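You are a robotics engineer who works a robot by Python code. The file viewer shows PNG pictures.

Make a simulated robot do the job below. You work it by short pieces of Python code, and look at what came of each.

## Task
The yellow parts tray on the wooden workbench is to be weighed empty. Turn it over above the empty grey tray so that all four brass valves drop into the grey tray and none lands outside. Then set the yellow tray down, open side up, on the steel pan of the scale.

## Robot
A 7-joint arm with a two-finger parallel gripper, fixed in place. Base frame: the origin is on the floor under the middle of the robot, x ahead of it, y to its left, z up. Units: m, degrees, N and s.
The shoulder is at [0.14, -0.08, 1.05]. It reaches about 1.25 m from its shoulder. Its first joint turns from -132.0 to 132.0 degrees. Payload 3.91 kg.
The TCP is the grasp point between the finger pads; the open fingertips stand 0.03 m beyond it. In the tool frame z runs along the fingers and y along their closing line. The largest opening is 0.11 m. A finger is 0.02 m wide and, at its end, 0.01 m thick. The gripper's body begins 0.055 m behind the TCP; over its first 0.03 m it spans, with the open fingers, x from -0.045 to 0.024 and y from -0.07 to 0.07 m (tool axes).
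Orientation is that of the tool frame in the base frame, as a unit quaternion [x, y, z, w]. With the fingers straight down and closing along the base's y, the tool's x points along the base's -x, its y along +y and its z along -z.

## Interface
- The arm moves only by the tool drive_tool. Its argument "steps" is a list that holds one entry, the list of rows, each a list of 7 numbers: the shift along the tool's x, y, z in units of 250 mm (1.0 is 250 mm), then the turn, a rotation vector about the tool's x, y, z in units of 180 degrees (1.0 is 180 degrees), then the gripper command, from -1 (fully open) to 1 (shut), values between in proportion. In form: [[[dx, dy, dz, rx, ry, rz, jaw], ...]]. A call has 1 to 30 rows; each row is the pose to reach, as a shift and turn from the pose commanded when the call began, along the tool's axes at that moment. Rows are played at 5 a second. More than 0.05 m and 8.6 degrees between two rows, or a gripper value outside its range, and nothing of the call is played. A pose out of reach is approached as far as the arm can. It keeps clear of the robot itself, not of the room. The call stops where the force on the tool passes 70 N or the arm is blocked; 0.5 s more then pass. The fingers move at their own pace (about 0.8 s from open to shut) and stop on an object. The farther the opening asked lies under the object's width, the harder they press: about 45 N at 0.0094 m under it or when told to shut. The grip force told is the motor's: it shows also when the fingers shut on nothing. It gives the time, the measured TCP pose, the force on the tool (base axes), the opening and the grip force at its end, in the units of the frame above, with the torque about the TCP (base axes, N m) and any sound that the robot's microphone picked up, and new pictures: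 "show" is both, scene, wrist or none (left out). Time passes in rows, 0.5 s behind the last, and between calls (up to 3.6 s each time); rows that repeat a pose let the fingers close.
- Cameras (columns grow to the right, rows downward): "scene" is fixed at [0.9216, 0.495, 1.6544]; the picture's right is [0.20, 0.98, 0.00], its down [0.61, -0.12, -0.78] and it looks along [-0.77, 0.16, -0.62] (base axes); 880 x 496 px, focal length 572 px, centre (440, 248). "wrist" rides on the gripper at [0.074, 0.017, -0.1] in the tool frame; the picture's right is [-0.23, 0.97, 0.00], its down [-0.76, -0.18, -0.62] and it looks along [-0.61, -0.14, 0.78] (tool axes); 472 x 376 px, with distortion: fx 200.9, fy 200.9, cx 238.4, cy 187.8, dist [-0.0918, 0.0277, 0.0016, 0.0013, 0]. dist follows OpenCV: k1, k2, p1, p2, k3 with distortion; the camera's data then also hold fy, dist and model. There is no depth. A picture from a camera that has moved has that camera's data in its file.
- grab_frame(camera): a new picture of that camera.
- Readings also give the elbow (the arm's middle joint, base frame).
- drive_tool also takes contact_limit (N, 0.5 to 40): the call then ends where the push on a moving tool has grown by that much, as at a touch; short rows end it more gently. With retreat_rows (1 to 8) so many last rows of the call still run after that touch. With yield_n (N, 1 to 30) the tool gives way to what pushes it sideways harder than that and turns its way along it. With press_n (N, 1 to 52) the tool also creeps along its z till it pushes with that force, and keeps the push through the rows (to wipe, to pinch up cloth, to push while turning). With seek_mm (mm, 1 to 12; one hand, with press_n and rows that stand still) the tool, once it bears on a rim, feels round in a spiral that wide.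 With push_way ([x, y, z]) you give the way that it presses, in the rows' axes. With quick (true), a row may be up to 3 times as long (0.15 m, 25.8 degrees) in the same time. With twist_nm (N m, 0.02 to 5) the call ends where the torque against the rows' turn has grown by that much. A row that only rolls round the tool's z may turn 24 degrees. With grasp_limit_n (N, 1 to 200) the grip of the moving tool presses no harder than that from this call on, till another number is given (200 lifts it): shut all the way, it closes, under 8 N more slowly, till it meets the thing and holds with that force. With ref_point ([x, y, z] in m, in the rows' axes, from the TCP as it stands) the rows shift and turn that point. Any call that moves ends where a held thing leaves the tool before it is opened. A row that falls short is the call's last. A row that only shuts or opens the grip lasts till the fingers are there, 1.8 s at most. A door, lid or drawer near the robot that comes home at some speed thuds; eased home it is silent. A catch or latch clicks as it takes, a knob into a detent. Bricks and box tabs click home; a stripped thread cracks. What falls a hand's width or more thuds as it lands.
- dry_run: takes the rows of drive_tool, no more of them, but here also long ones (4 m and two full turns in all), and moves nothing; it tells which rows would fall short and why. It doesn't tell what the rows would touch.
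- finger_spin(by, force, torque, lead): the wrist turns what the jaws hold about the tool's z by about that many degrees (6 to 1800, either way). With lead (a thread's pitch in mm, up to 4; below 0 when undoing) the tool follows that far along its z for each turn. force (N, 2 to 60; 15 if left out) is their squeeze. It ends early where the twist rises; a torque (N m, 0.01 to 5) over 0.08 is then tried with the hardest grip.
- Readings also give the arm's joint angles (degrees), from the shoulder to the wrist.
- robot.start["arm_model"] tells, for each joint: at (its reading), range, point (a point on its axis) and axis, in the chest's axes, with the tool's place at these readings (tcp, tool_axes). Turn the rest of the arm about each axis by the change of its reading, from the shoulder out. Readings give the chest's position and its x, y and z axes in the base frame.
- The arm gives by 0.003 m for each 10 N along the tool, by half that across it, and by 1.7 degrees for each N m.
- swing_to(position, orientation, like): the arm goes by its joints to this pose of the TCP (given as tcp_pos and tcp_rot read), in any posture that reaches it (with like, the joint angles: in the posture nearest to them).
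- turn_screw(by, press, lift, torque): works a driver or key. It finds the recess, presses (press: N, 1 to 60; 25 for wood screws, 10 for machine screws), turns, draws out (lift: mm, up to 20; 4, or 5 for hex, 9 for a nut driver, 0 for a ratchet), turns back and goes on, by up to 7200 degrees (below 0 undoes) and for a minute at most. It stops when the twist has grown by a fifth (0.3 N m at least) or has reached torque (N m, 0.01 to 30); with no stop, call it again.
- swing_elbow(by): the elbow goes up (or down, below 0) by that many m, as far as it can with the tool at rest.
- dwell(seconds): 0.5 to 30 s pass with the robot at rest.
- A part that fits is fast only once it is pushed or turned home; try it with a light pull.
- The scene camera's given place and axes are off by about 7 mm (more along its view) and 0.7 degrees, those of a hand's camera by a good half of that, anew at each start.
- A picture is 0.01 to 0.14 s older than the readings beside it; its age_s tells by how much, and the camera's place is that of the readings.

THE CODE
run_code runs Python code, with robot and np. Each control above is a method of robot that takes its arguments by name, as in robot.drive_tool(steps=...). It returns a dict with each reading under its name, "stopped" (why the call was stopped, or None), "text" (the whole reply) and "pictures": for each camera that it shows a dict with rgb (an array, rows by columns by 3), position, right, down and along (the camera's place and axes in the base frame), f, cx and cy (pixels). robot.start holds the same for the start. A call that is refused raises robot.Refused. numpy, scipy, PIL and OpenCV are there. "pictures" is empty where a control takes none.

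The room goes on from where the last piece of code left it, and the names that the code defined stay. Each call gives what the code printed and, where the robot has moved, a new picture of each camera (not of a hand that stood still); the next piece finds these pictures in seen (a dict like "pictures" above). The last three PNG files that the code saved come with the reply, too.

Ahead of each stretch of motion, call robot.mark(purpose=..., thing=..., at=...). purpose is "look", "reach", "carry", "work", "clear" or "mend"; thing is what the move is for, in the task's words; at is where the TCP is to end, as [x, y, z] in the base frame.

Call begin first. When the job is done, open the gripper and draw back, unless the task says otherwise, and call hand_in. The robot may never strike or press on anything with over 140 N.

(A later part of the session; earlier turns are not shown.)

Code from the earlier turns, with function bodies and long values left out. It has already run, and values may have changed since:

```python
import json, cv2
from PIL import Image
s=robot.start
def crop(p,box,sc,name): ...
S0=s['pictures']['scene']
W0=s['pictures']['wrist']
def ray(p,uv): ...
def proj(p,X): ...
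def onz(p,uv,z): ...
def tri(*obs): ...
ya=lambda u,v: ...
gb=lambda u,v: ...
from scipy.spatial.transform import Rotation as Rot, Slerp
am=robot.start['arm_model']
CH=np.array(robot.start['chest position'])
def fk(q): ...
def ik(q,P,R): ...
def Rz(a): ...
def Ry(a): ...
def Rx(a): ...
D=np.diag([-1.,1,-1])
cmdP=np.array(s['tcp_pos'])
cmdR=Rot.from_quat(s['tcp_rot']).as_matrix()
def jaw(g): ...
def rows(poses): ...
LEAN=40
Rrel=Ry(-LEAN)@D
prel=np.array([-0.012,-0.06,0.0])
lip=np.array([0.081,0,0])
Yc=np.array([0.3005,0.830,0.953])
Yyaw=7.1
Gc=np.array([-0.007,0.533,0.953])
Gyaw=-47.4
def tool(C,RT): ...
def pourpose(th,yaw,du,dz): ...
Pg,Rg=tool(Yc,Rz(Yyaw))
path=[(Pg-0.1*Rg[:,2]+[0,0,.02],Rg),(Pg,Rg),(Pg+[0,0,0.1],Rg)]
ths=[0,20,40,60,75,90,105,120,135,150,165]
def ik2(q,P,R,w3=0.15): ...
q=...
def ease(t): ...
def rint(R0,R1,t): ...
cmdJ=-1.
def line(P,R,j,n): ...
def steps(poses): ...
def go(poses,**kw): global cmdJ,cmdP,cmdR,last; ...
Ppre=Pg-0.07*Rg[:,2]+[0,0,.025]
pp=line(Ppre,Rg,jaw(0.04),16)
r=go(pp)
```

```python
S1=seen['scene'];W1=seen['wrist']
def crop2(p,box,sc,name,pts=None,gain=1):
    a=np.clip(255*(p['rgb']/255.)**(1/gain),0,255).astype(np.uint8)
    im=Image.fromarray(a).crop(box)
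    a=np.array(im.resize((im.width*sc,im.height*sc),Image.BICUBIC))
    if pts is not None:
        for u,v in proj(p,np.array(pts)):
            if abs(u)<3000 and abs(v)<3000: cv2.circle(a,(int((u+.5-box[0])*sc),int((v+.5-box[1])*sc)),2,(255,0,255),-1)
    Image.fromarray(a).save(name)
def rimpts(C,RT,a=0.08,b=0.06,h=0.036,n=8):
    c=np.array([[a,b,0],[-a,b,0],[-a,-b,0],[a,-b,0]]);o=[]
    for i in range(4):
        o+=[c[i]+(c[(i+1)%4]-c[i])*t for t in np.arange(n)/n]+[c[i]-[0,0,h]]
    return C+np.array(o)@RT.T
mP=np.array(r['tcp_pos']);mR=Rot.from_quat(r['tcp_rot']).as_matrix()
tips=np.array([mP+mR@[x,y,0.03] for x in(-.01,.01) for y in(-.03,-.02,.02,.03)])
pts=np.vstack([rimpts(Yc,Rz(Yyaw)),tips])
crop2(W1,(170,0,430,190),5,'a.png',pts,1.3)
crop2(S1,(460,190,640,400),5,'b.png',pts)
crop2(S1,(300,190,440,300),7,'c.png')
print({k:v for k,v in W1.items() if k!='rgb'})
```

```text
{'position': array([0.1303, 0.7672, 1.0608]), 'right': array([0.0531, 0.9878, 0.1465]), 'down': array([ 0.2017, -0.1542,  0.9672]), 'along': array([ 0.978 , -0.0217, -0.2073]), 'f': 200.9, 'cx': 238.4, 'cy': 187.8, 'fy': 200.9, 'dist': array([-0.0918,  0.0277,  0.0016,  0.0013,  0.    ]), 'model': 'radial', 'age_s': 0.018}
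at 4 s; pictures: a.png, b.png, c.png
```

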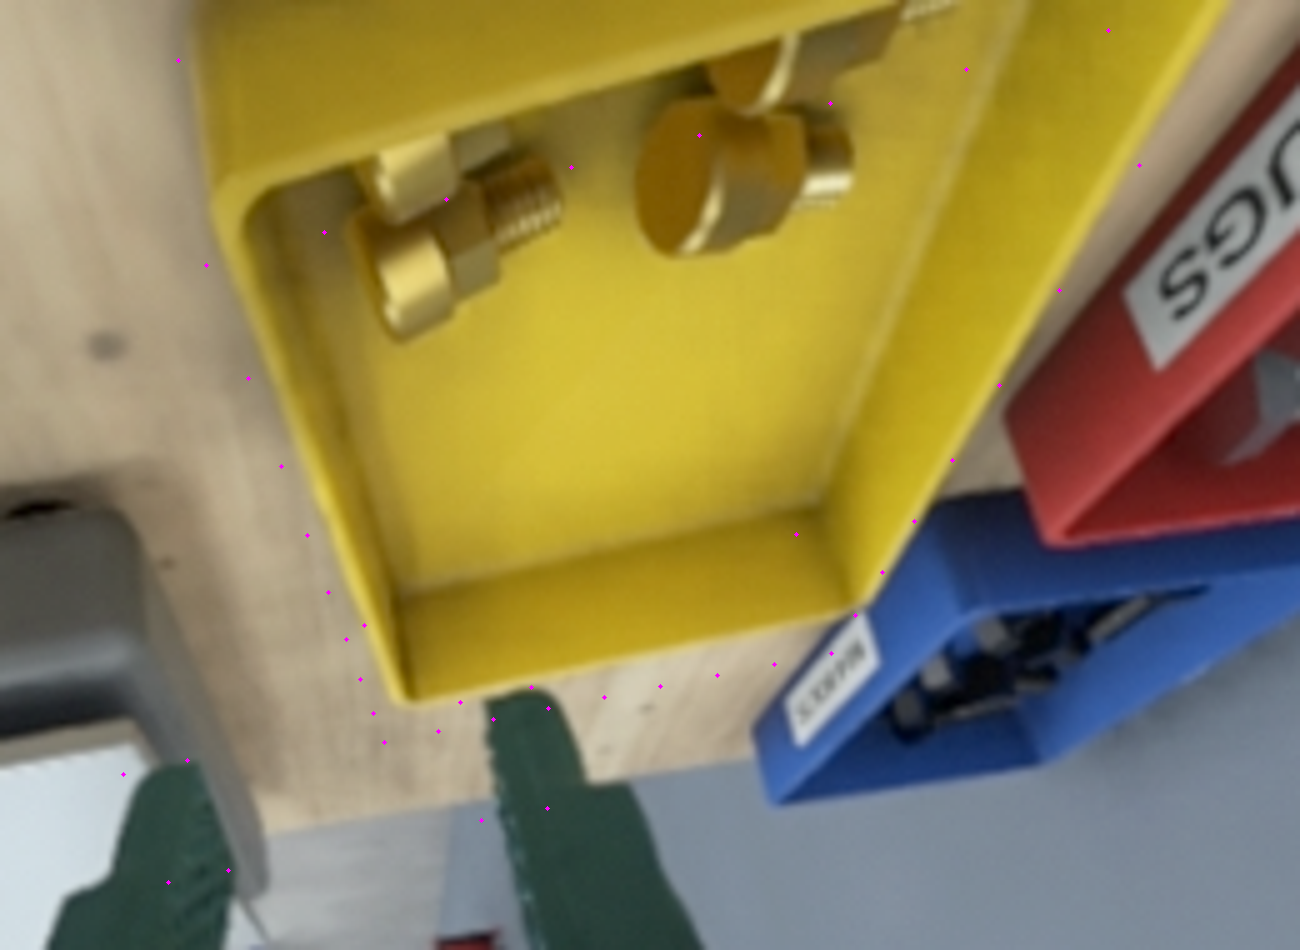

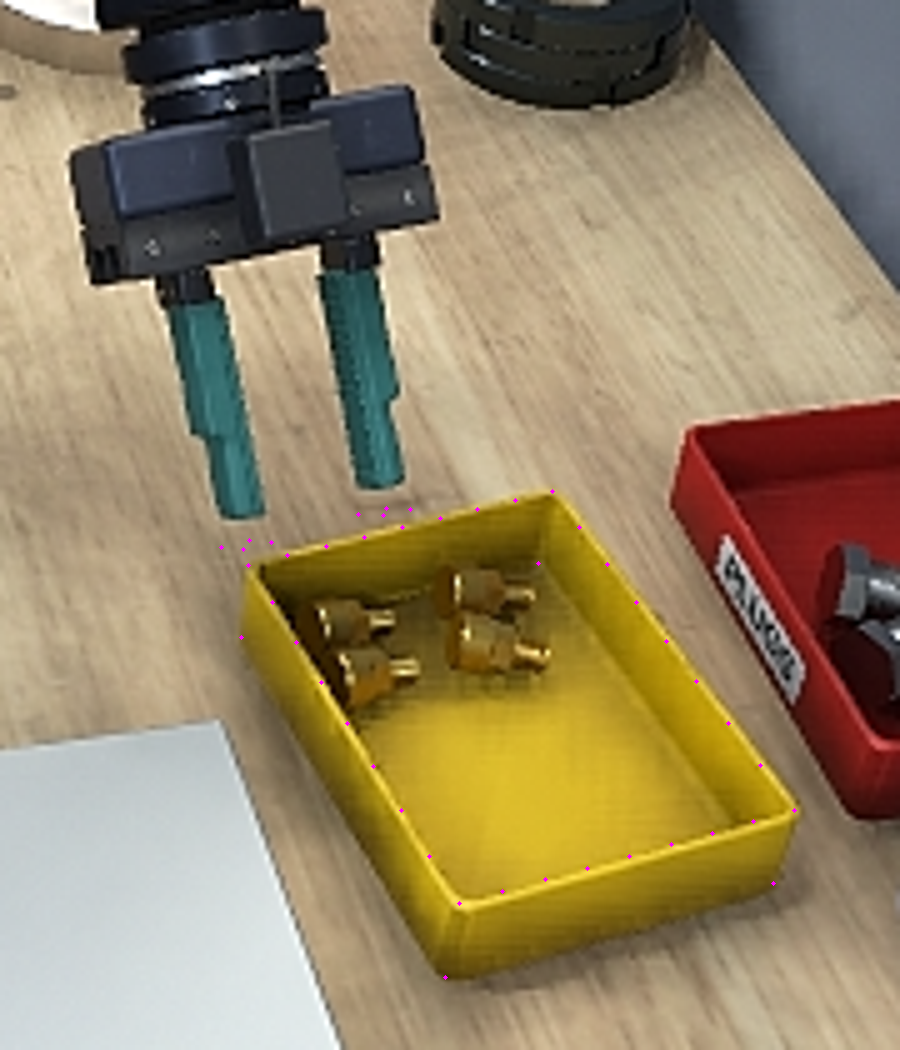

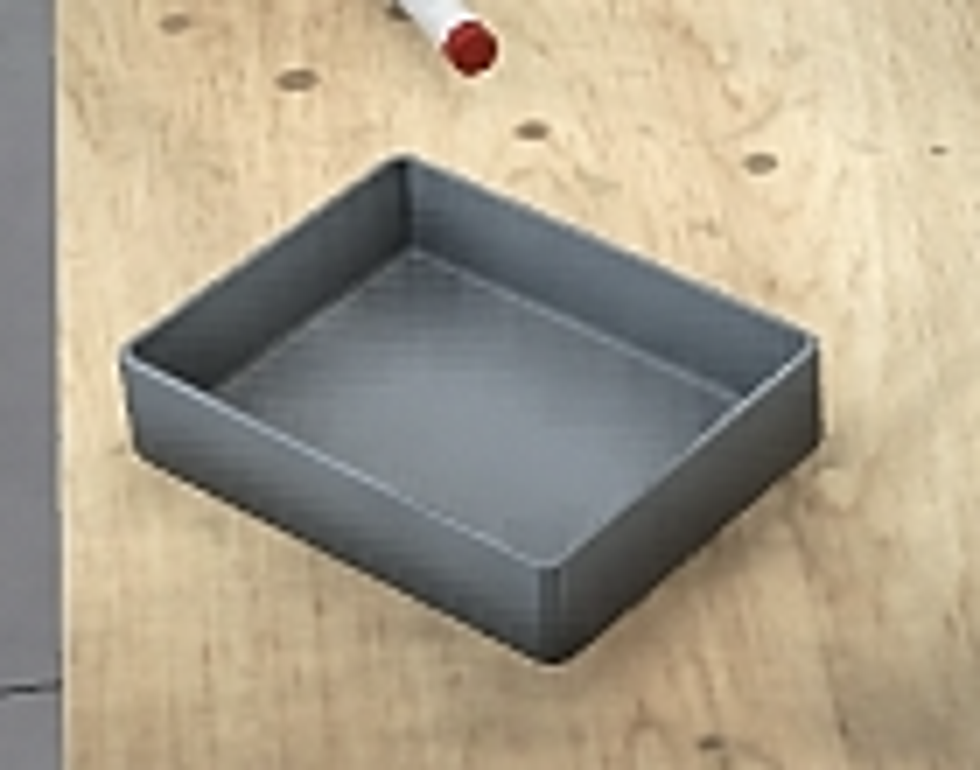

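```python
from scipy.optimize import least_squares
def adj(p,d):
    B=np.stack([p['right'],p['down'],p['along']],1)
    U,_,Vt=np.linalg.svd(B);B=U@Vt
    B2=B@Rot.from_rotvec(d[3:]).as_matrix()
    q=dict(p);q['position']=np.array(p['position'])+B@d[:3];q['right'],q['down'],q['along']=B2.T;return q
cw1=lambda u,v:(170+u/5-.5,v/5-.5)
cs1=lambda u,v:(460+u/5-.5,190+v/5-.5)
cw0=lambda u,v:(200+u/4-.5,v/4-.5)
csa=lambda u,v:(490+u/5-.5,250+v/5-.5)
csg=lambda u,v:(300+u/7-.5,190+v/7-.5)
csp=lambda u,v:(310+u/4-.5,320+v/4-.5)
P0=np.array(s['tcp_pos']);R0=D;P1,R1=mP.copy(),mR.copy()
names=['zr','a','b','h','Yx','Yy','Yw','Gx','Gy','Gw','Rx','Ry','Rw','Bx','By','Bw','Px','Py','Pw','Pz','Pa','Pb']
x0=np.r_[np.zeros(12),0.95,.079,.059,.036,.3,.83,7,-.007,.533,42.6,.27,1.0,0,.467,1.0,0,.425,.612,0,.984,.1,.105]
extra=[]
def model(x):
    v=dict(zip(names,x[12:]))
    T=lambda k,i,j,dz=0,o=0:np.array([v[k+'x'],v[k+'y'],v['zr']+dz])+Rz(v[k+'w'])@[i*(v['a']+o),j*(v['b']+o),0]
    Pn=lambda i,j:np.array([v['Px'],v['Py'],v['Pz']])+Rz(v['Pw'])@[i*v['Pa'],j*v['Pb'],0]
    h=v['h']
    O=[(W1,cw1(235,200),T('Y',-1,-1),1.2),(W1,cw1(405,699),T('Y',1,-1),.7),(W1,cw1(861,602),T('Y',1,1),.7),
       (W1,cw1(400,595),T('Y',1,-1,-h+.0025,-.001),1.2),(W1,cw1(822,500),T('Y',1,1,-h+.0025,-.001),1.2),
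       (S1,cs1(253,567),T('Y',-1,-1),.5),(S1,cs1(549,494),T('Y',-1,1),.5),(S1,cs1(794,812),T('Y',1,1),.5),(S1,cs1(463,906),T('Y',1,-1),.5),(S1,cs1(449,978),T('Y',1,-1,-h,.001),.7),
       (W0,cw0(918,82),T('Y',1,-1),.7),(W0,cw0(860,88),T('Y',1,-1,-h,.001),1),
       (S1,csg(126,354),T('G',-1,-1),.5),(S1,csg(401,157),T('G',-1,1),.5),(S1,csg(817,341),T('G',1,1),.5),(S1,csg(549,567),T('G',1,-1),.5),(S1,csg(553,665),T('G',1,-1,-h,.001),.7),
       (W1,cw1(1052,540),T('R',1,-1),1),(W1,cw1(1005,415),T('R',1,-1,-h,.001),1.5),(S1,csa(730,445),T('R',1,-1),.6),(S1,csa(538,130),T('R',-1,-1),.6),(S1,csa(834,92),T('R',-1,1),.6),(S1,csa(1064,400),T('R',1,1),.6),
       (W1,cw1(965,612),T('B',-1,-1),1),(W1,cw1(776,799),T('B',1,-1),1),(S1,csa(783,524),T('B',-1,-1),.6),(S1,csa(1112,477),T('B',-1,1),.6),(S1,(694,443.5),T('B',1,-1),2),
       (S1,csp(247,129),Pn(-1,-1),.5),(S1,csp(777,56),Pn(-1,1),.5),(S1,csp(940,502),Pn(1,1),.5),(S1,csp(303,609),Pn(1,-1),.5),
       (W0,cw0(297,72),Pn(-1,-1),.6),(W0,cw0(345,518),Pn(1,-1),.6),(W0,cw0(746,441),Pn(1,1),.6),(W1,cw1(135,742),Pn(-1,1),1),
       (S1,cs1(243,516),P1+R1@[0,-.025,.03],.8),(S1,cs1(381,485),P1+R1@[0,.025,.03],.8),
       (S1,(232,253.5),P0+R0@[-.006,-.06,.03],1.5),(S1,csg(307,370),P0+R0@[-.006,.06,.03],1.5),
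       (W1,cw1(520,697),P1+R1@[.01,.025,.03],3),(W1,cw1(172,768),P1+R1@[.01,-.025,.03],3)]
    for f in extra:O+=f(v,T,Pn)
    return v,O
def cam(p,x):return adj(p,x[6:12] if 'dist' in p else x[:6])
def res(x):
    v,O=model(x)
    e=[(proj(cam(p,x),X)[0]-uv)/sg for p,uv,X,sg in O]
    return np.r_[np.concatenate(e),x[:3]/[.005,.005,.009],x[3:6]/np.radians(.5),x[6:9]/.003,x[9:12]/np.radians(.3)]
sol=least_squares(res,x0,x_scale='jac');X=sol.x
sd=np.sqrt(np.diag(np.linalg.inv(sol.jac.T@sol.jac)))
print(X[:3],np.degrees(X[3:6]),X[6:9],np.degrees(X[9:12]))
for n,a,b in zip(names,X[12:],sd[12:]):print(n,round(a,4),round(b,4))
print(sol.fun.round(1))
```

```text
[ 0.0009 -0.0032 -0.0174] [-0.7399 -0.1959 -0.7097] [-0.002  -0.0005 -0.0007] [ 0.0357 -0.2547  0.1983]
zr 0.9386 0.001
a 0.0811 0.0004
b 0.0612 0.0003
h 0.0351 0.0009
Yx 0.3017 0.0012
Yy 0.8354 0.0009
Yw 8.3672 0.2504
Gx -0.0027 0.0026
Gy 0.526 0.0016
Gw 43.968 0.3787
Rx 0.2705 0.0014
Ry 1.0103 0.0012
Rw 0.1351 0.3895
Bx 0.469 0.0016
By 1.0094 0.0015
Bw 0.0426 0.5068
Px 0.4287 0.0012
Py 0.6129 0.0009
Pw -0.2928 0.2049
Pz 0.9686 0.0012
Pa 0.1032 0.0005
Pb 0.1089 0.0004
[-0.1 -0.4  1.2  0.1 -1.2  0.1 -1.1  0.  -0.1 -0.5 -0.6  0.4  0.8 -0.3
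 -0.2 -0.7  0.3 -0.1 -0.2 -0.2  0.7  0.1 -0.2  1.1 -0.9 -0.2  0.3 -0.2
  0.   0.6 -0.  -0.1  0.8 -0.2 -0.  -0.8 -0.4  0.9  0.4  0.3  0.6  0.6
  0.5  0.4 -1.3 -1.2  1.1 -0.2 -0.8  0.5 -1.9  1.2  1.1 -0.4  1.7 -1.1
 -0.9  0.3  0.2  0.3  0.2 -0.1  0.2  0.   0.3 -0.7  0.6  0.1 -0.8 -0.3
  0.1  0.6  0.2  0.2 -0.1  0.4  0.1 -0.1 -0.2 -0.9 -0.5  0.2  0.1  0.3
  0.2 -0.6 -1.9 -1.5 -0.4 -1.4 -0.7 -0.2 -0.2  0.1 -0.8  0.7]
at 4 s; pictures: none, as the robot has not moved
```

```python
v=dict(zip(names,X[12:]))
Yc=np.array([v['Yx'],v['Yy'],v['zr']]);Yyaw=v['Yw']
prel=np.array([-0.010,-0.062,0.001])
Pg,Rg=tool(Yc,Rz(Yyaw));print(Pg)
robot.mark(purpose='reach',thing='yellow parts tray',at=Pg.round(3).tolist())
pp=line(Pg-0.012*Rg[:,2]+[0,0,.007],Rg,jaw(0.034),6);print(steps(pp))
r=go(pp)
```

```text
[0.3008 0.7726 0.9396]
(np.float64(0.0209346043594699), np.float64(0.30505564845180017))
time_s: 5.8
tcp_pos: [0.2925, 0.7725, 0.9556]
tcp_rot: [-0.068, 0.937, 0.024, 0.342]
force: [-0.3, -0.8, 0.2]
torque: [0.0, 0.0, -0.03]
finger_gap: 0.0338
grip_force: 0.0
joint angles: [-89.5, 45.9, -1.6, 83.5, -49.4, 54.7, 111.3]
elbow: [0.1464, 0.3392, 1.3932]
joints allow a turn about the tool's z of: [130.0, -290.0]
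chest position: [0.1407, -0.0003, 1.0498]
chest axes: [[1.0, -0.0004, 0.0], [0.0004, 1.0, -0.0001], [0.0, 0.0001, 1.0]]
err [-0.0007  0.001  -0.0002] [-0.073  -0.109  -0.0976] stopped None
at 6 s; pictures: scene, wrist
```

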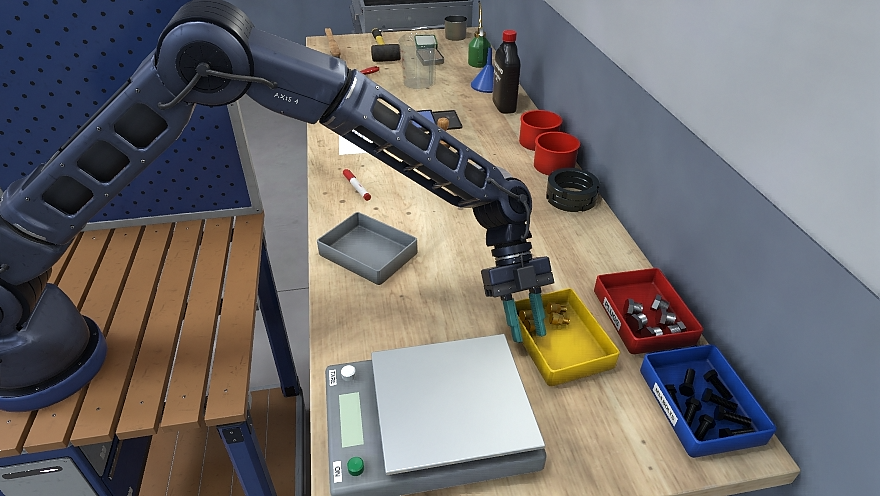

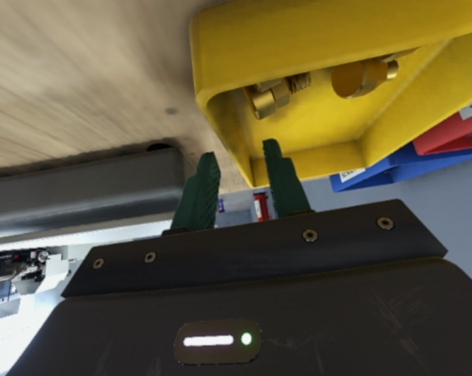

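```python
S2=seen['scene'];W2=seen['wrist']
P2=np.array(r['tcp_pos']);R2=Rot.from_quat(r['tcp_rot']).as_matrix()
tips=np.array([P2+R2@[x,y,0.03] for x in(-.01,.01) for y in(-.027,-.017,0,.017,.027)])
pts=np.vstack([rimpts(Yc,Rz(Yyaw),v['a'],v['b'],v['h']),tips])
crop2(cam(W2,X),(170,0,430,210),5,'a.png',pts,1.4)
crop2(cam(S2,X),(460,230,640,400),6,'b.png',pts)
```

```text
at 6 s; pictures: a.png, b.png
```

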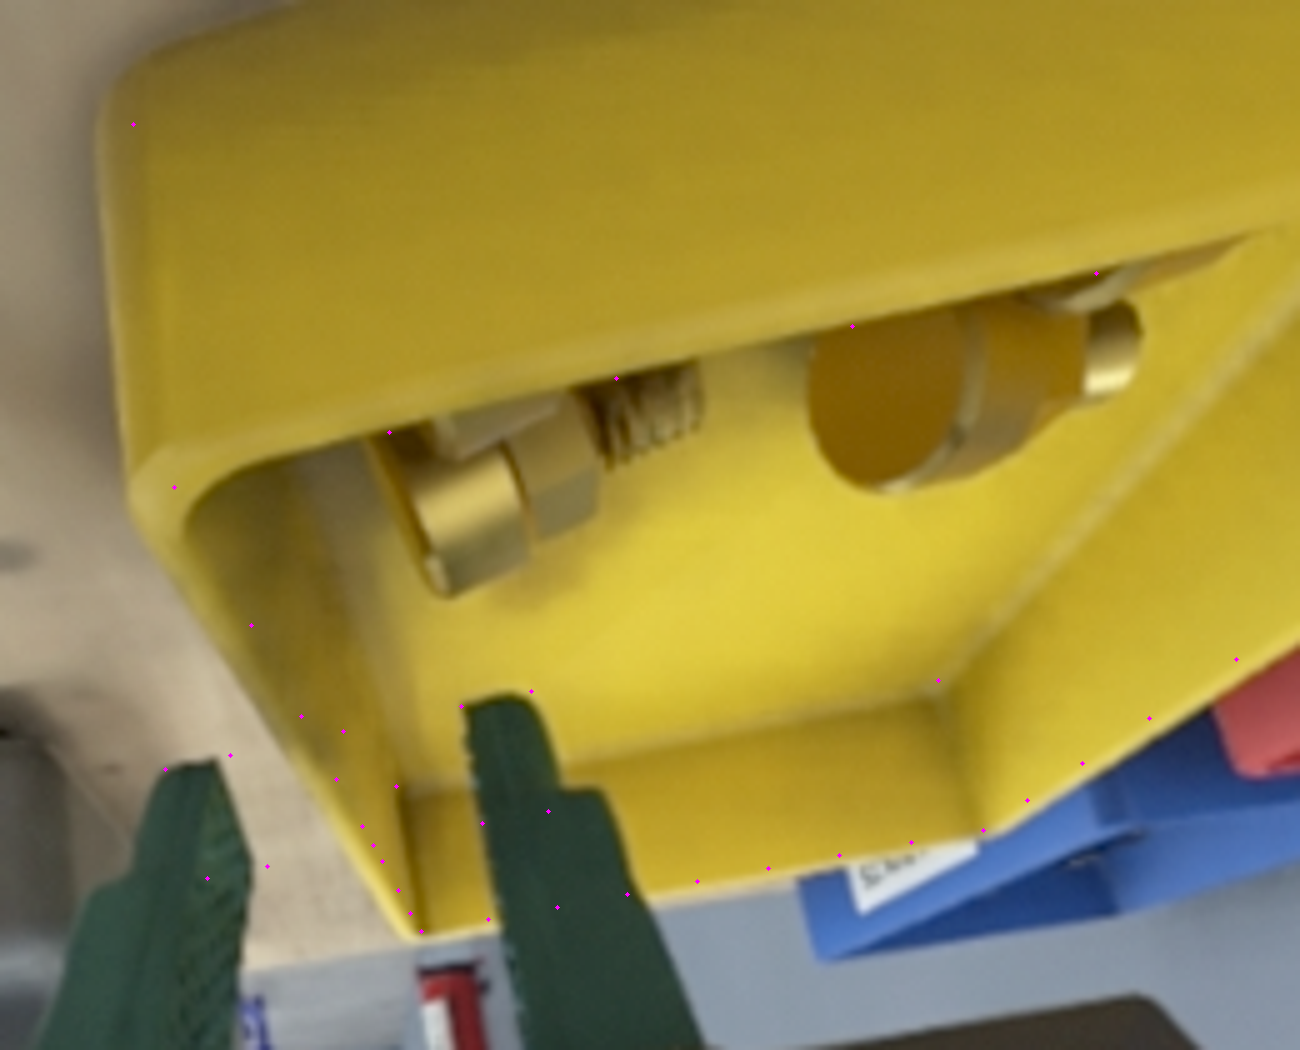

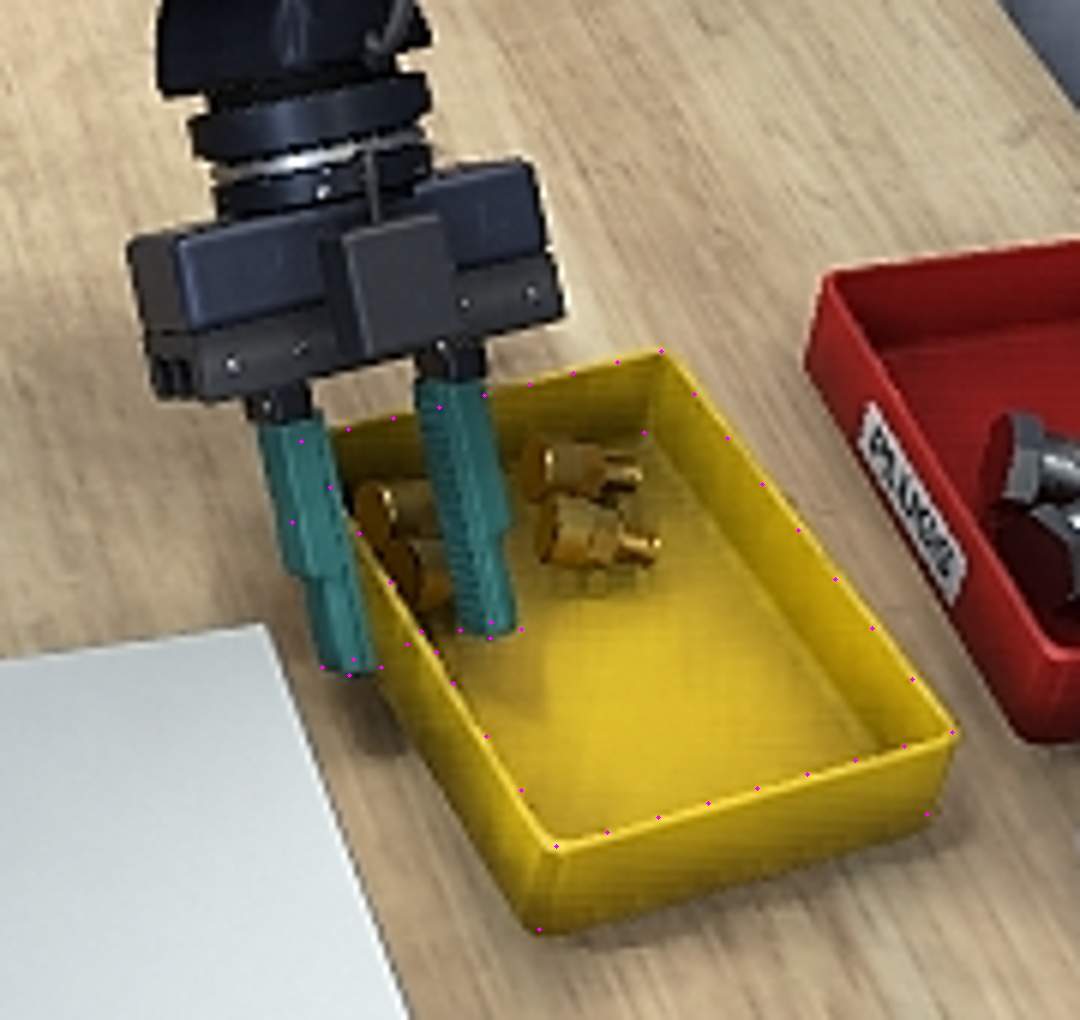

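```python
prel=np.array([-0.010,-0.064,0.001])
Pg,Rg=tool(Yc,Rz(Yyaw))
robot.mark(purpose='reach',thing='yellow parts tray',at=Pg.round(3).tolist())
pp=line(Pg,Rg,jaw(0.024),3)+[(Pg,Rg,jaw(0.012)),(Pg,Rg,1.0),(Pg,Rg,1.0)]
r=go(pp)
```

```text
time_s: 8.1
tcp_pos: [0.3, 0.7704, 0.9389]
tcp_rot: [-0.068, 0.937, 0.024, 0.342]
force: [-0.7, -0.4, 0.2]
mean force: [-0.32, 0.41, 0.61]
torque: [0.05, -0.15, -0.05]
finger_gap: 0.0033
grip_force: 45.3
joint angles: [-89.3, 46.9, -2.0, 83.8, -49.8, 53.4, 112.1]
elbow: [0.1489, 0.3456, 1.3891]
joints allow a turn about the tool's z of: [130.0, -290.0]
chest position: [0.1407, -0.0003, 1.0498]
chest axes: [[1.0, -0.0004, 0.0], [0.0004, 1.0, 0.0], [0.0, 0.0, 1.0]]
err [-0.0011 -0.0003 -0.0007] [-0.073  -0.109  -0.0976] stopped None
at 8 s; pictures: scene, wrist
```

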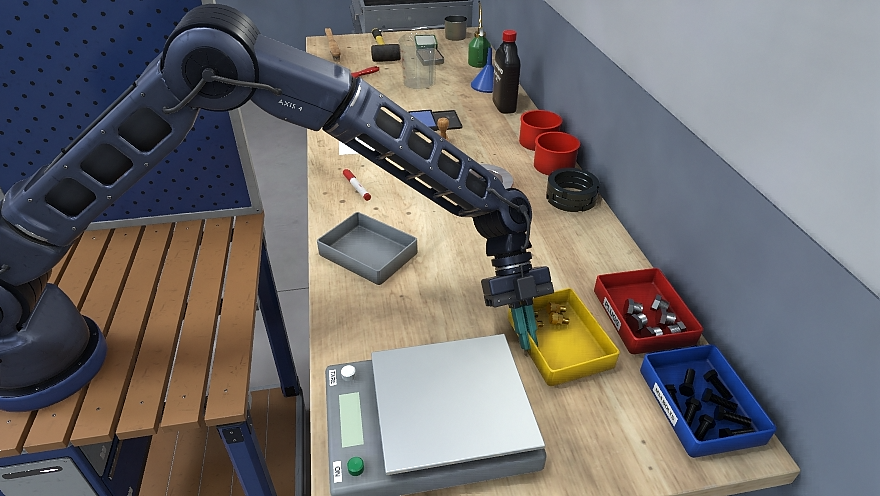

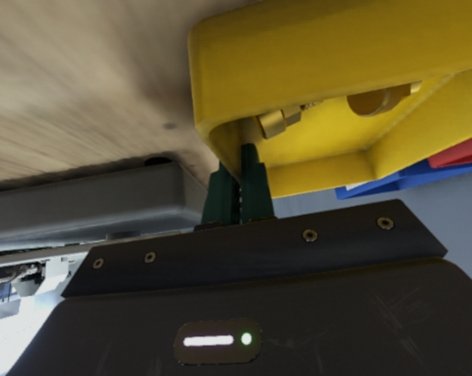

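```python
S3=seen['scene'];W3=seen['wrist']
P3=np.array(r['tcp_pos']);R3=Rot.from_quat(r['tcp_rot']).as_matrix()
prel=Rz(Yyaw).T@(P3-Yc);Rrel=Rz(Yyaw).T@R3;print(prel)
Gc=np.array([v['Gx'],v['Gy'],v['zr']]);lip=np.array([0.083,0,0]);PY=-28
Pend,Rend=pourpose(0,PY,-0.005,0.06)
robot.mark(purpose='carry',thing='yellow parts tray',at=Pend.round(3).tolist())
r=go(line(Pg+[-0.012,-0.002,0.055],Rg,1.0,6))
def meas(r):return np.array(r['tcp_pos']),Rot.from_quat(r['tcp_rot']).as_matrix()
def traypose(P,R):
    RT=R@Rrel.T;return P-RT@prel,RT
Wn=robot.grab_frame(camera='wrist')['pictures']['wrist']
crop2(cam(W3,X),(170,0,472,230),4,'a.png',rimpts(*traypose(P3,R3),v['a'],v['b'],v['h']),1.4)
crop2(cam(Wn,X),(170,0,472,230),4,'b.png',rimpts(*traypose(*meas(r)),v['a'],v['b'],v['h']),1.4)
```

```text
[-0.0111 -0.0641  0.0003]
time_s: 9.7
tcp_pos: [0.2888, 0.77, 0.994]
tcp_rot: [-0.069, 0.938, 0.025, 0.34]
force: [0.9, -0.9, -1.3]
torque: [-0.13, -0.07, 0.01]
finger_gap: 0.0033
grip_force: 45.2
joint angles: [-89.5, 43.3, -1.1, 83.3, -48.1, 56.8, 108.9]
elbow: [0.1442, 0.3219, 1.415]
joints allow a turn about the tool's z of: [130.0, -290.0]
chest position: [0.1407, -0.0002, 1.0498]
chest axes: [[1.0, -0.0004, 0.0], [0.0004, 1.0, -0.0001], [0.0, 0.0001, 1.0]]
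err [-0.0003  0.0013 -0.0006] [-0.0233  0.1498  0.0467] stopped None
at 10 s; pictures: scene, wrist, a.png, b.png
```

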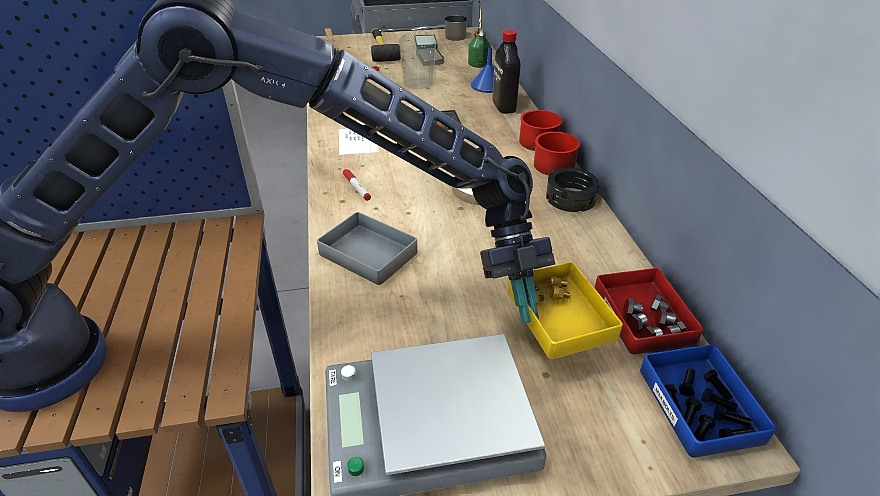

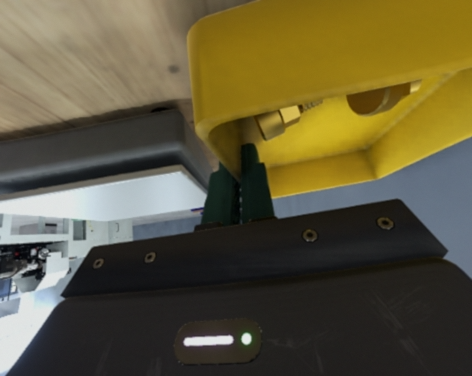

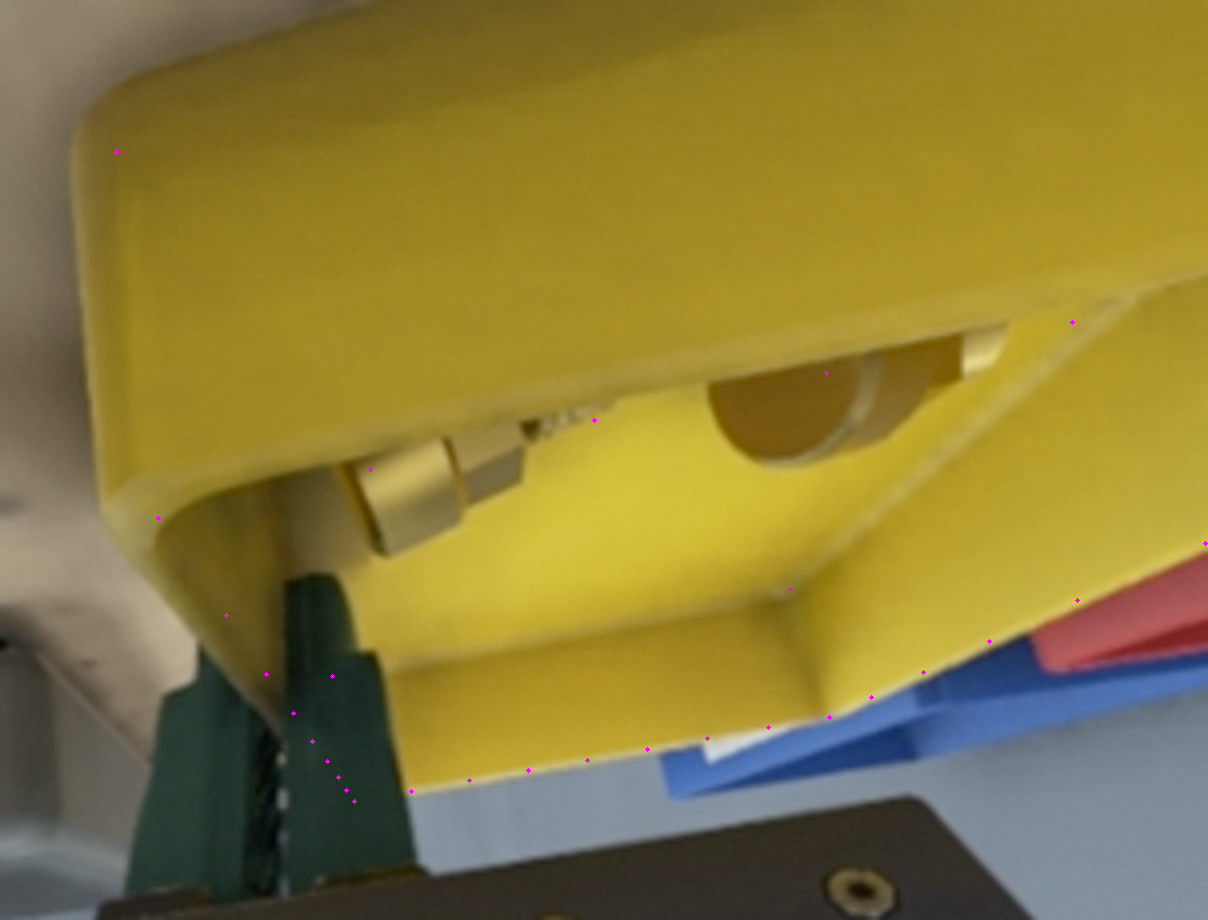

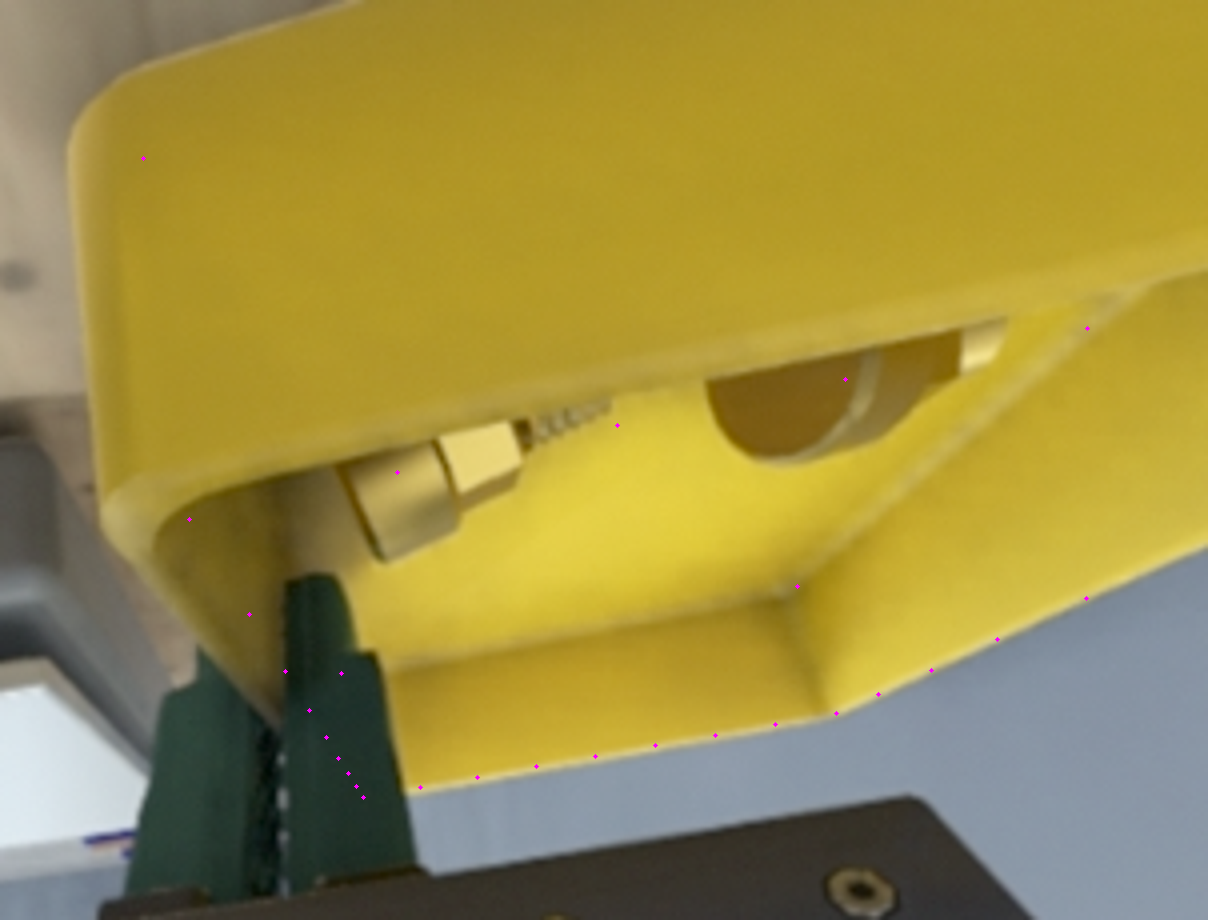

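```python
def lipz(th):
    return 0.036*max(0,np.cos(np.radians(th)))+np.interp(th,[0,30,80,110,135,160],[0.02,0.012,0.010,0.004,0.004,0.06])
DU=-0.015
def PP(th):return (*pourpose(th,PY,DU,lipz(th)),1.0)
Pe,Re,_=PP(8)
robot.mark(purpose='carry',thing='yellow parts tray',at=Pe.round(3).tolist())
C=np.array([0.10,0.73,1.05]);n=20
pp=[]
for t in np.arange(1,n+1)/n:
    e=ease(t);RT=Rz(Yyaw+(PY-Yyaw)*e)@Ry(8*ease(np.clip((t-.7)/.3,0,1)))
    pp.append(((1-e)**2*cmdP+2*e*(1-e)*C+e*e*Pe,RT@Rrel,1.0))
print(steps(pp))
print(robot.dry_run(steps=[rows(pp[1::2]+[PP(t) for t in range(20,161,10)])])['text'])
r=go(pp)
Sn=robot.grab_frame(camera='scene')['pictures']['scene']
pts=np.vstack([rimpts(*traypose(*meas(r)),v['a'],v['b'],v['h']),rimpts(Gc,Rz(v['Gw']),v['a'],v['b'],v['h'])])
crop2(cam(Sn,X),(290,110,470,300),6,'a.png',pts)
```

```text
(np.float64(0.03762576935499681), np.float64(2.7184447788442876))
every row is in reach
time_s: 14.2
tcp_pos: [-0.129, 0.5208, 1.0041]
tcp_rot: [0.233, 0.932, -0.07, 0.268]
force: [-0.4, 0.4, -2.9]
torque: [-0.18, 0.06, 0.04]
finger_gap: 0.0033
grip_force: 44.4
joint angles: [-115.8, 34.3, 4.7, 96.7, -19.0, 78.2, 157.1]
elbow: [-0.01, 0.2256, 1.4706]
joints allow a turn about the tool's z of: [20.0, -360.0]
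chest position: [0.1407, -0.0003, 1.0498]
chest axes: [[1.0, -0.0004, 0.0], [0.0004, 1.0, 0.0], [0.0, 0.0, 1.0]]
err [-0.0007  0.0006 -0.0014] [-0.2262  0.043  -0.0802] stopped None
at 14 s; pictures: scene, wrist, a.png
```

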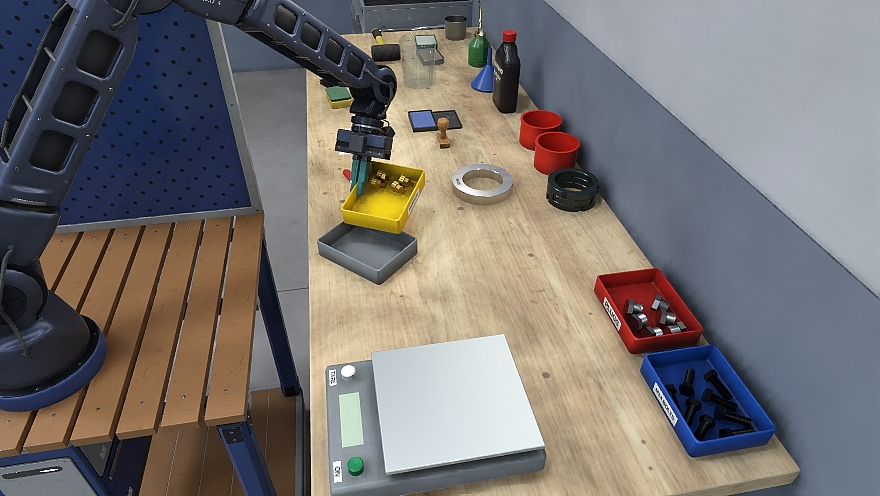

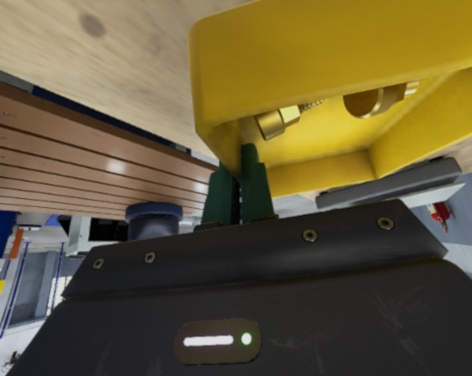

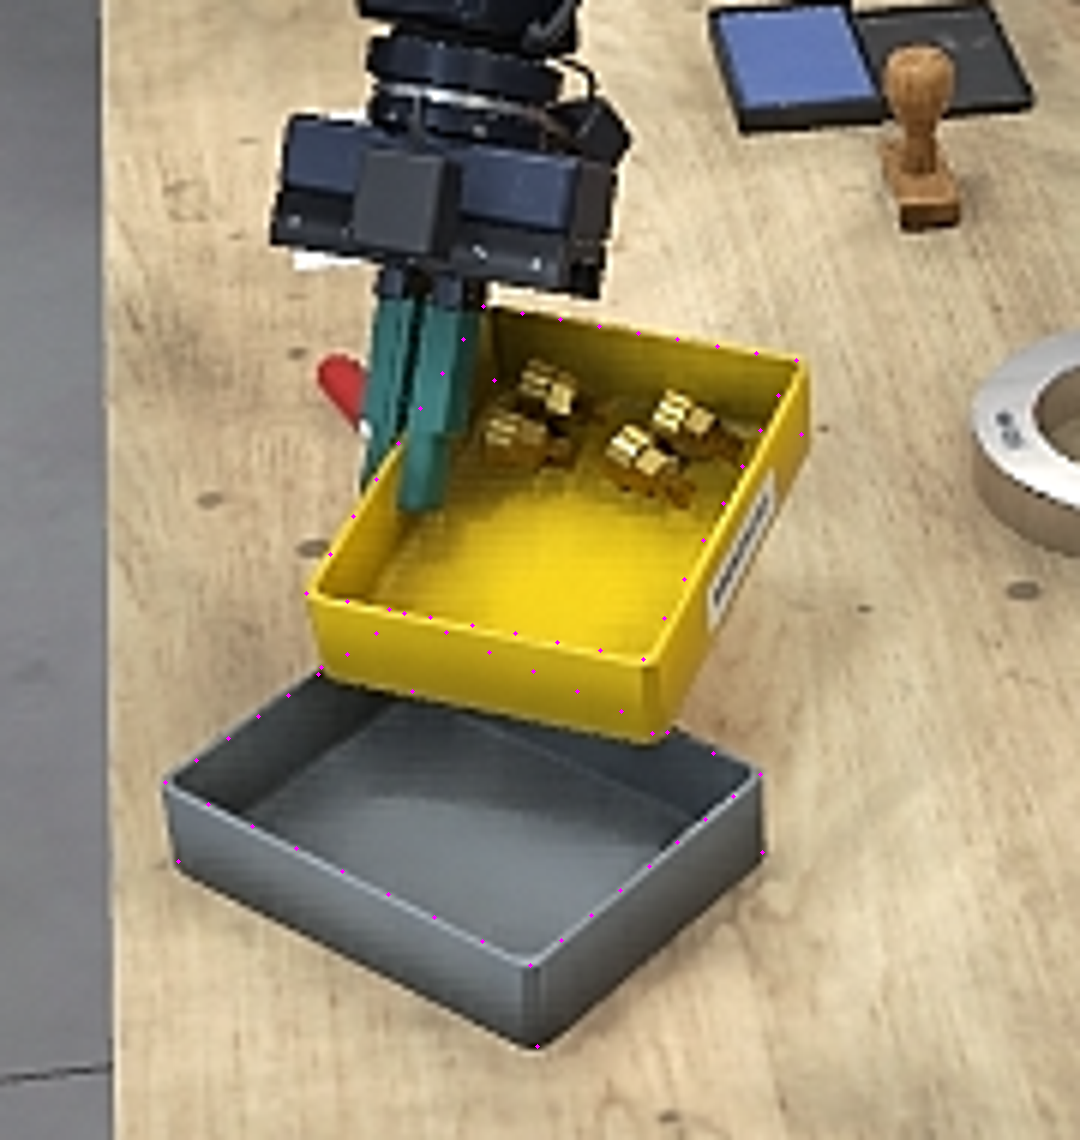

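```python
robot.mark(purpose='work',thing='yellow parts tray',at=PP(145)[0].round(3).tolist())
w=np.array([1,2]+[2.5]*12+[3,3.5,4,4.5,4.5,4.5,3.5,2,1]);tt=8+np.cumsum(w)*62/w.sum()
pp=[PP(t) for t in tt];print(steps(pp))
r=go(pp)
def look(box=(290,110,470,300)):
    global Sn,Wn
    Sn=robot.grab_frame(camera='scene')['pictures']['scene'];Wn=robot.grab_frame(camera='wrist')['pictures']['wrist']
    pts=np.vstack([rimpts(*traypose(*meas(last)),v['a'],v['b'],v['h']),rimpts(Gc,Rz(v['Gw']),v['a'],v['b'],v['h'])])
    crop2(cam(Sn,X),box,5,'a.png',pts)
    crop2(cam(Wn,X),(170,60,472,260),4,'b.png',pts,1.3)
look()
```

```text
(np.float64(0.006401936506511351), np.float64(4.393700787401577))
time_s: 19.4
tcp_pos: [-0.0736, 0.4921, 1.0496]
tcp_rot: [0.234, 0.937, 0.062, -0.25]
force: [0.2, -0.3, -2.1]
torque: [-0.2, 0.06, 0.0]
finger_gap: 0.0033
grip_force: 44.8
joint angles: [-77.4, 15.1, 29.2, 124.1, 34.5, 25.9, 103.3]
elbow: [0.156, 0.1005, 1.5642]
joints allow a turn about the tool's z of: [80.0, -360.0]
chest position: [0.1407, -0.0003, 1.0498]
chest axes: [[1.0, -0.0004, 0.0], [0.0004, 1.0, 0.0], [0.0, 0.0, 1.0]]
err [ 0.0006  0.0007 -0.0002] [ 0.0494 -0.0675 -0.0805] stopped None
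at 19 s; pictures: scene, wrist, a.png, b.png
```

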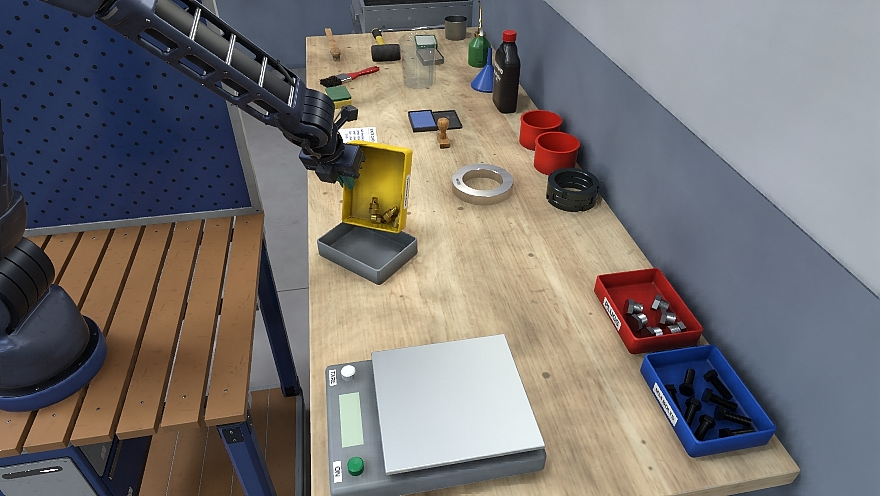

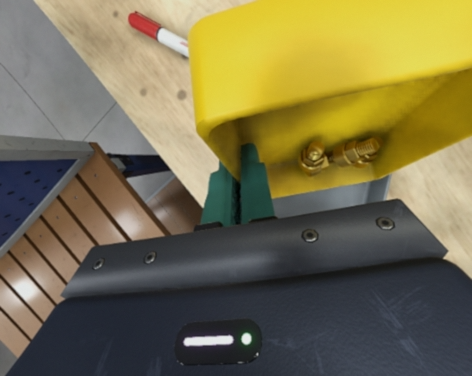

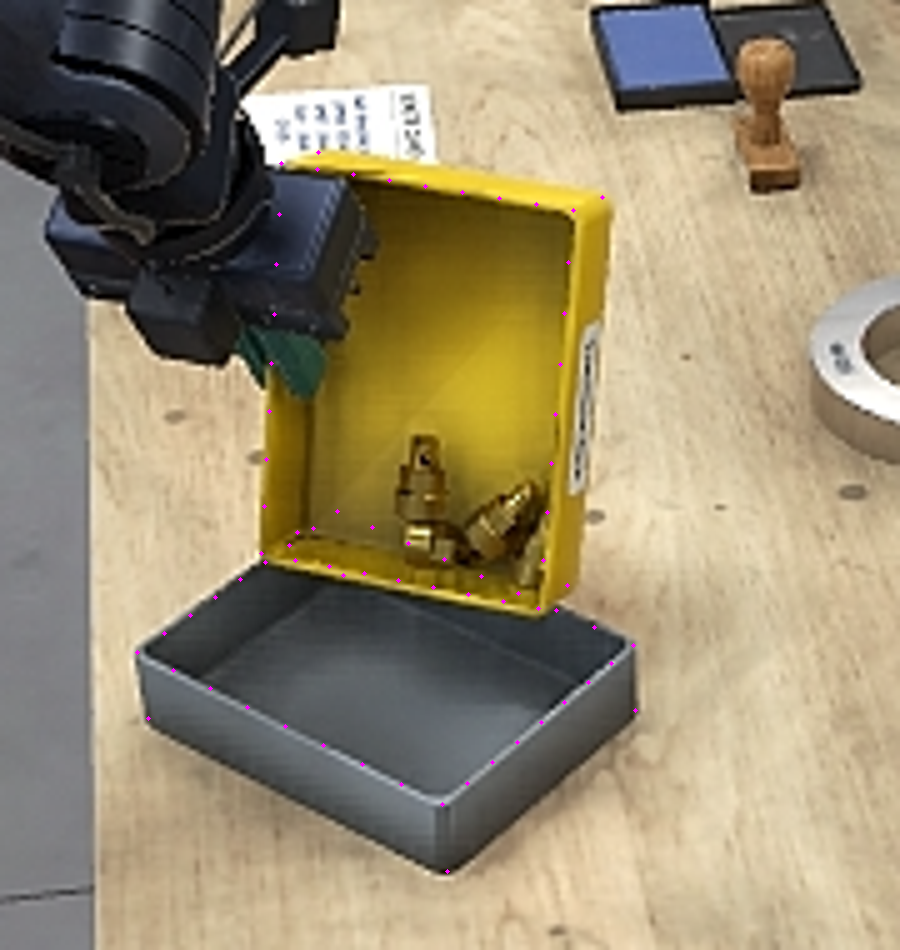

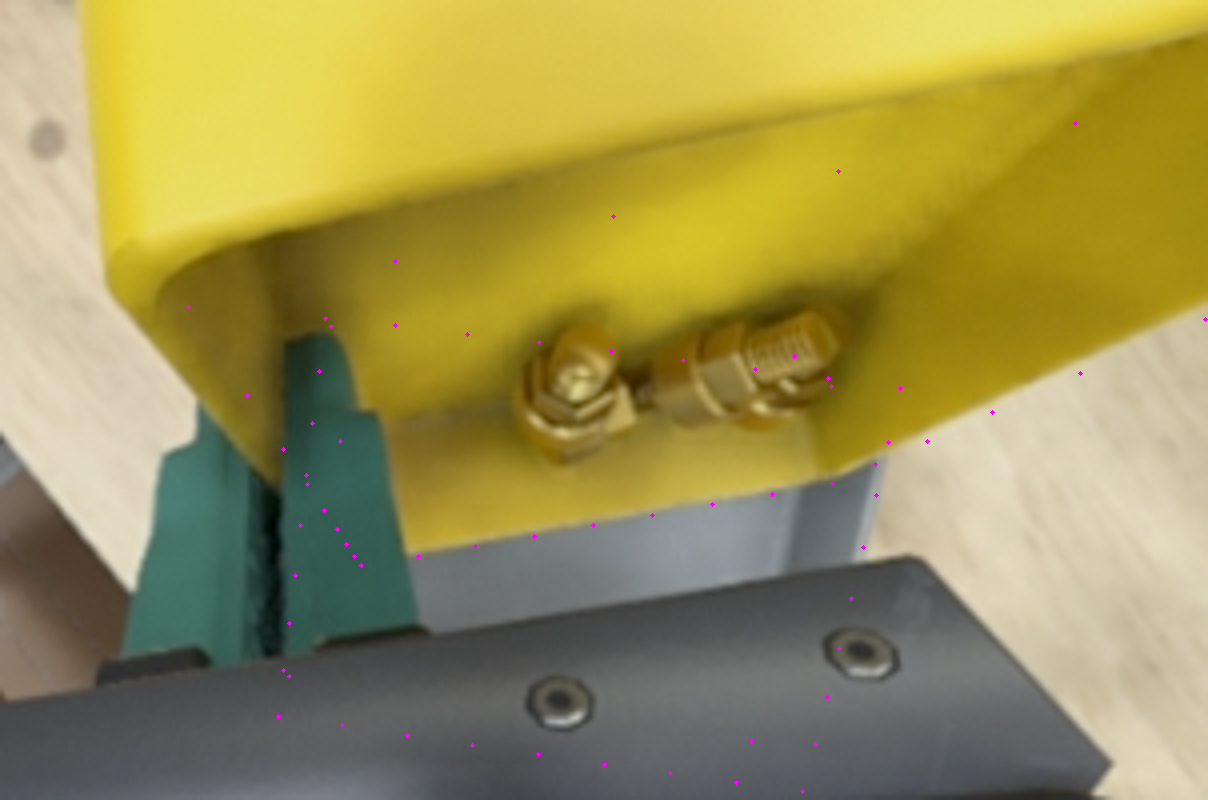

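```python
def lipz(th):
    return 0.036*max(0,np.cos(np.radians(th)))+np.interp(th,[0,30,80,100,132,138,144,150],[0.02,0.012,0.010,0.007,0.007,0.012,0.03,0.055])
def PQ(th,k=1.0,dz=0):
    RT=Rz(PY)@Ry(th);L=Gc+Rz(PY)@np.array([DU-0.007*k,-0.027*k,lipz(th)+dz])
    return (*tool(L-RT@lip,RT),1.0)
w=np.array([1,2,2.5,3,3,3]+[2.4]*17+[3,3.7,4.3,4.7,4.5,3.3,1.5]);tt=70+np.cumsum(w)*80/w.sum()
pp=[PQ(t,ease(min(1,(i+1)/5))) for i,t in enumerate(tt)];print(len(pp),steps(pp))
q=last['joint angles']
for t,(P,R,_) in zip(tt,pp):
    q=ik(q,P,R)
    if t>120:print(round(t),q.round(0),fk(q)[2][5],fk(q)[2][3])
d=robot.dry_run(steps=[rows(pp)])['text'];print(d)
if d.startswith('every row'):
    robot.mark(purpose='work',thing='yellow parts tray',at=pp[-1][0].round(3).tolist())
    r=go(pp);look((270,130,470,310))
    crop2(Sn,(300,190,440,300),7,'c.png')
```

```text
30 (np.float64(0.010005805743245744), np.float64(4.682440846824408))
120 [-42.  34.  52. 143. 112.  51.   3.] [0.1558 0.339  1.0615] [0.3572 0.1616 1.4848]
123 [-42.  35.  52. 143. 112.  53.   1.] [0.1599 0.3369 1.051 ] [0.3683 0.1691 1.4748]
125 [-41.  37.  51. 143. 111.  55.  -0.] [0.1636 0.3349 1.0403] [0.3795 0.1767 1.4641]
128 [-41.  39.  51. 143. 111.  57.  -2.] [0.1677 0.3327 1.0267] [0.3934 0.1862 1.4495]
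132 [-41.  42.  50. 143. 110.  60.  -5.] [0.1718 0.3306 1.0096] [0.4103 0.1979 1.43  ]
136 [-40.  45.  50. 143. 108.  64.  -7.] [0.1753 0.3287 0.9928] [0.4278 0.2084 1.4087]
141 [-40.  48.  50. 143. 106.  67.  -8.] [0.1777 0.3274 0.9803] [0.4434 0.215  1.3901]
145 [-39.  50.  50. 143. 105.  70.  -9.] [0.1784 0.327  0.9736] [0.4555 0.2175 1.3766]
149 [-38.  51.  51. 143. 104.  72. -10.] [0.178  0.3272 0.9715] [0.4629 0.2178 1.3691]
150 [-38.  51.  52. 143. 104.  73. -10.] [0.1776 0.3275 0.9706] [0.4662 0.2181 1.3655]
every row is in reach
time_s: 25.8
tcp_pos: [0.0078, 0.4184, 1.0399]
tcp_rot: [-0.14, -0.557, -0.197, 0.794]
force: [-0.3, -0.5, -0.7]
torque: [-0.06, 0.02, 0.02]
finger_gap: 0.0033
grip_force: 44.8
joint angles: [-36.9, 52.5, 52.8, 142.9, 103.8, 71.9, -10.0]
elbow: [0.4787, 0.2167, 1.3572]
joints allow a turn about the tool's z of: [190.0, -170.0]
chest position: [0.1407, -0.0003, 1.0498]
chest axes: [[1.0, -0.0004, 0.0], [0.0004, 1.0, 0.0], [0.0, 0.0, 1.0]]
err [ 0.0006  0.0009 -0.0005] [-0.1897  0.0509 -0.1124] stopped None
at 26 s; pictures: scene, wrist, a.png, b.png, c.png
```

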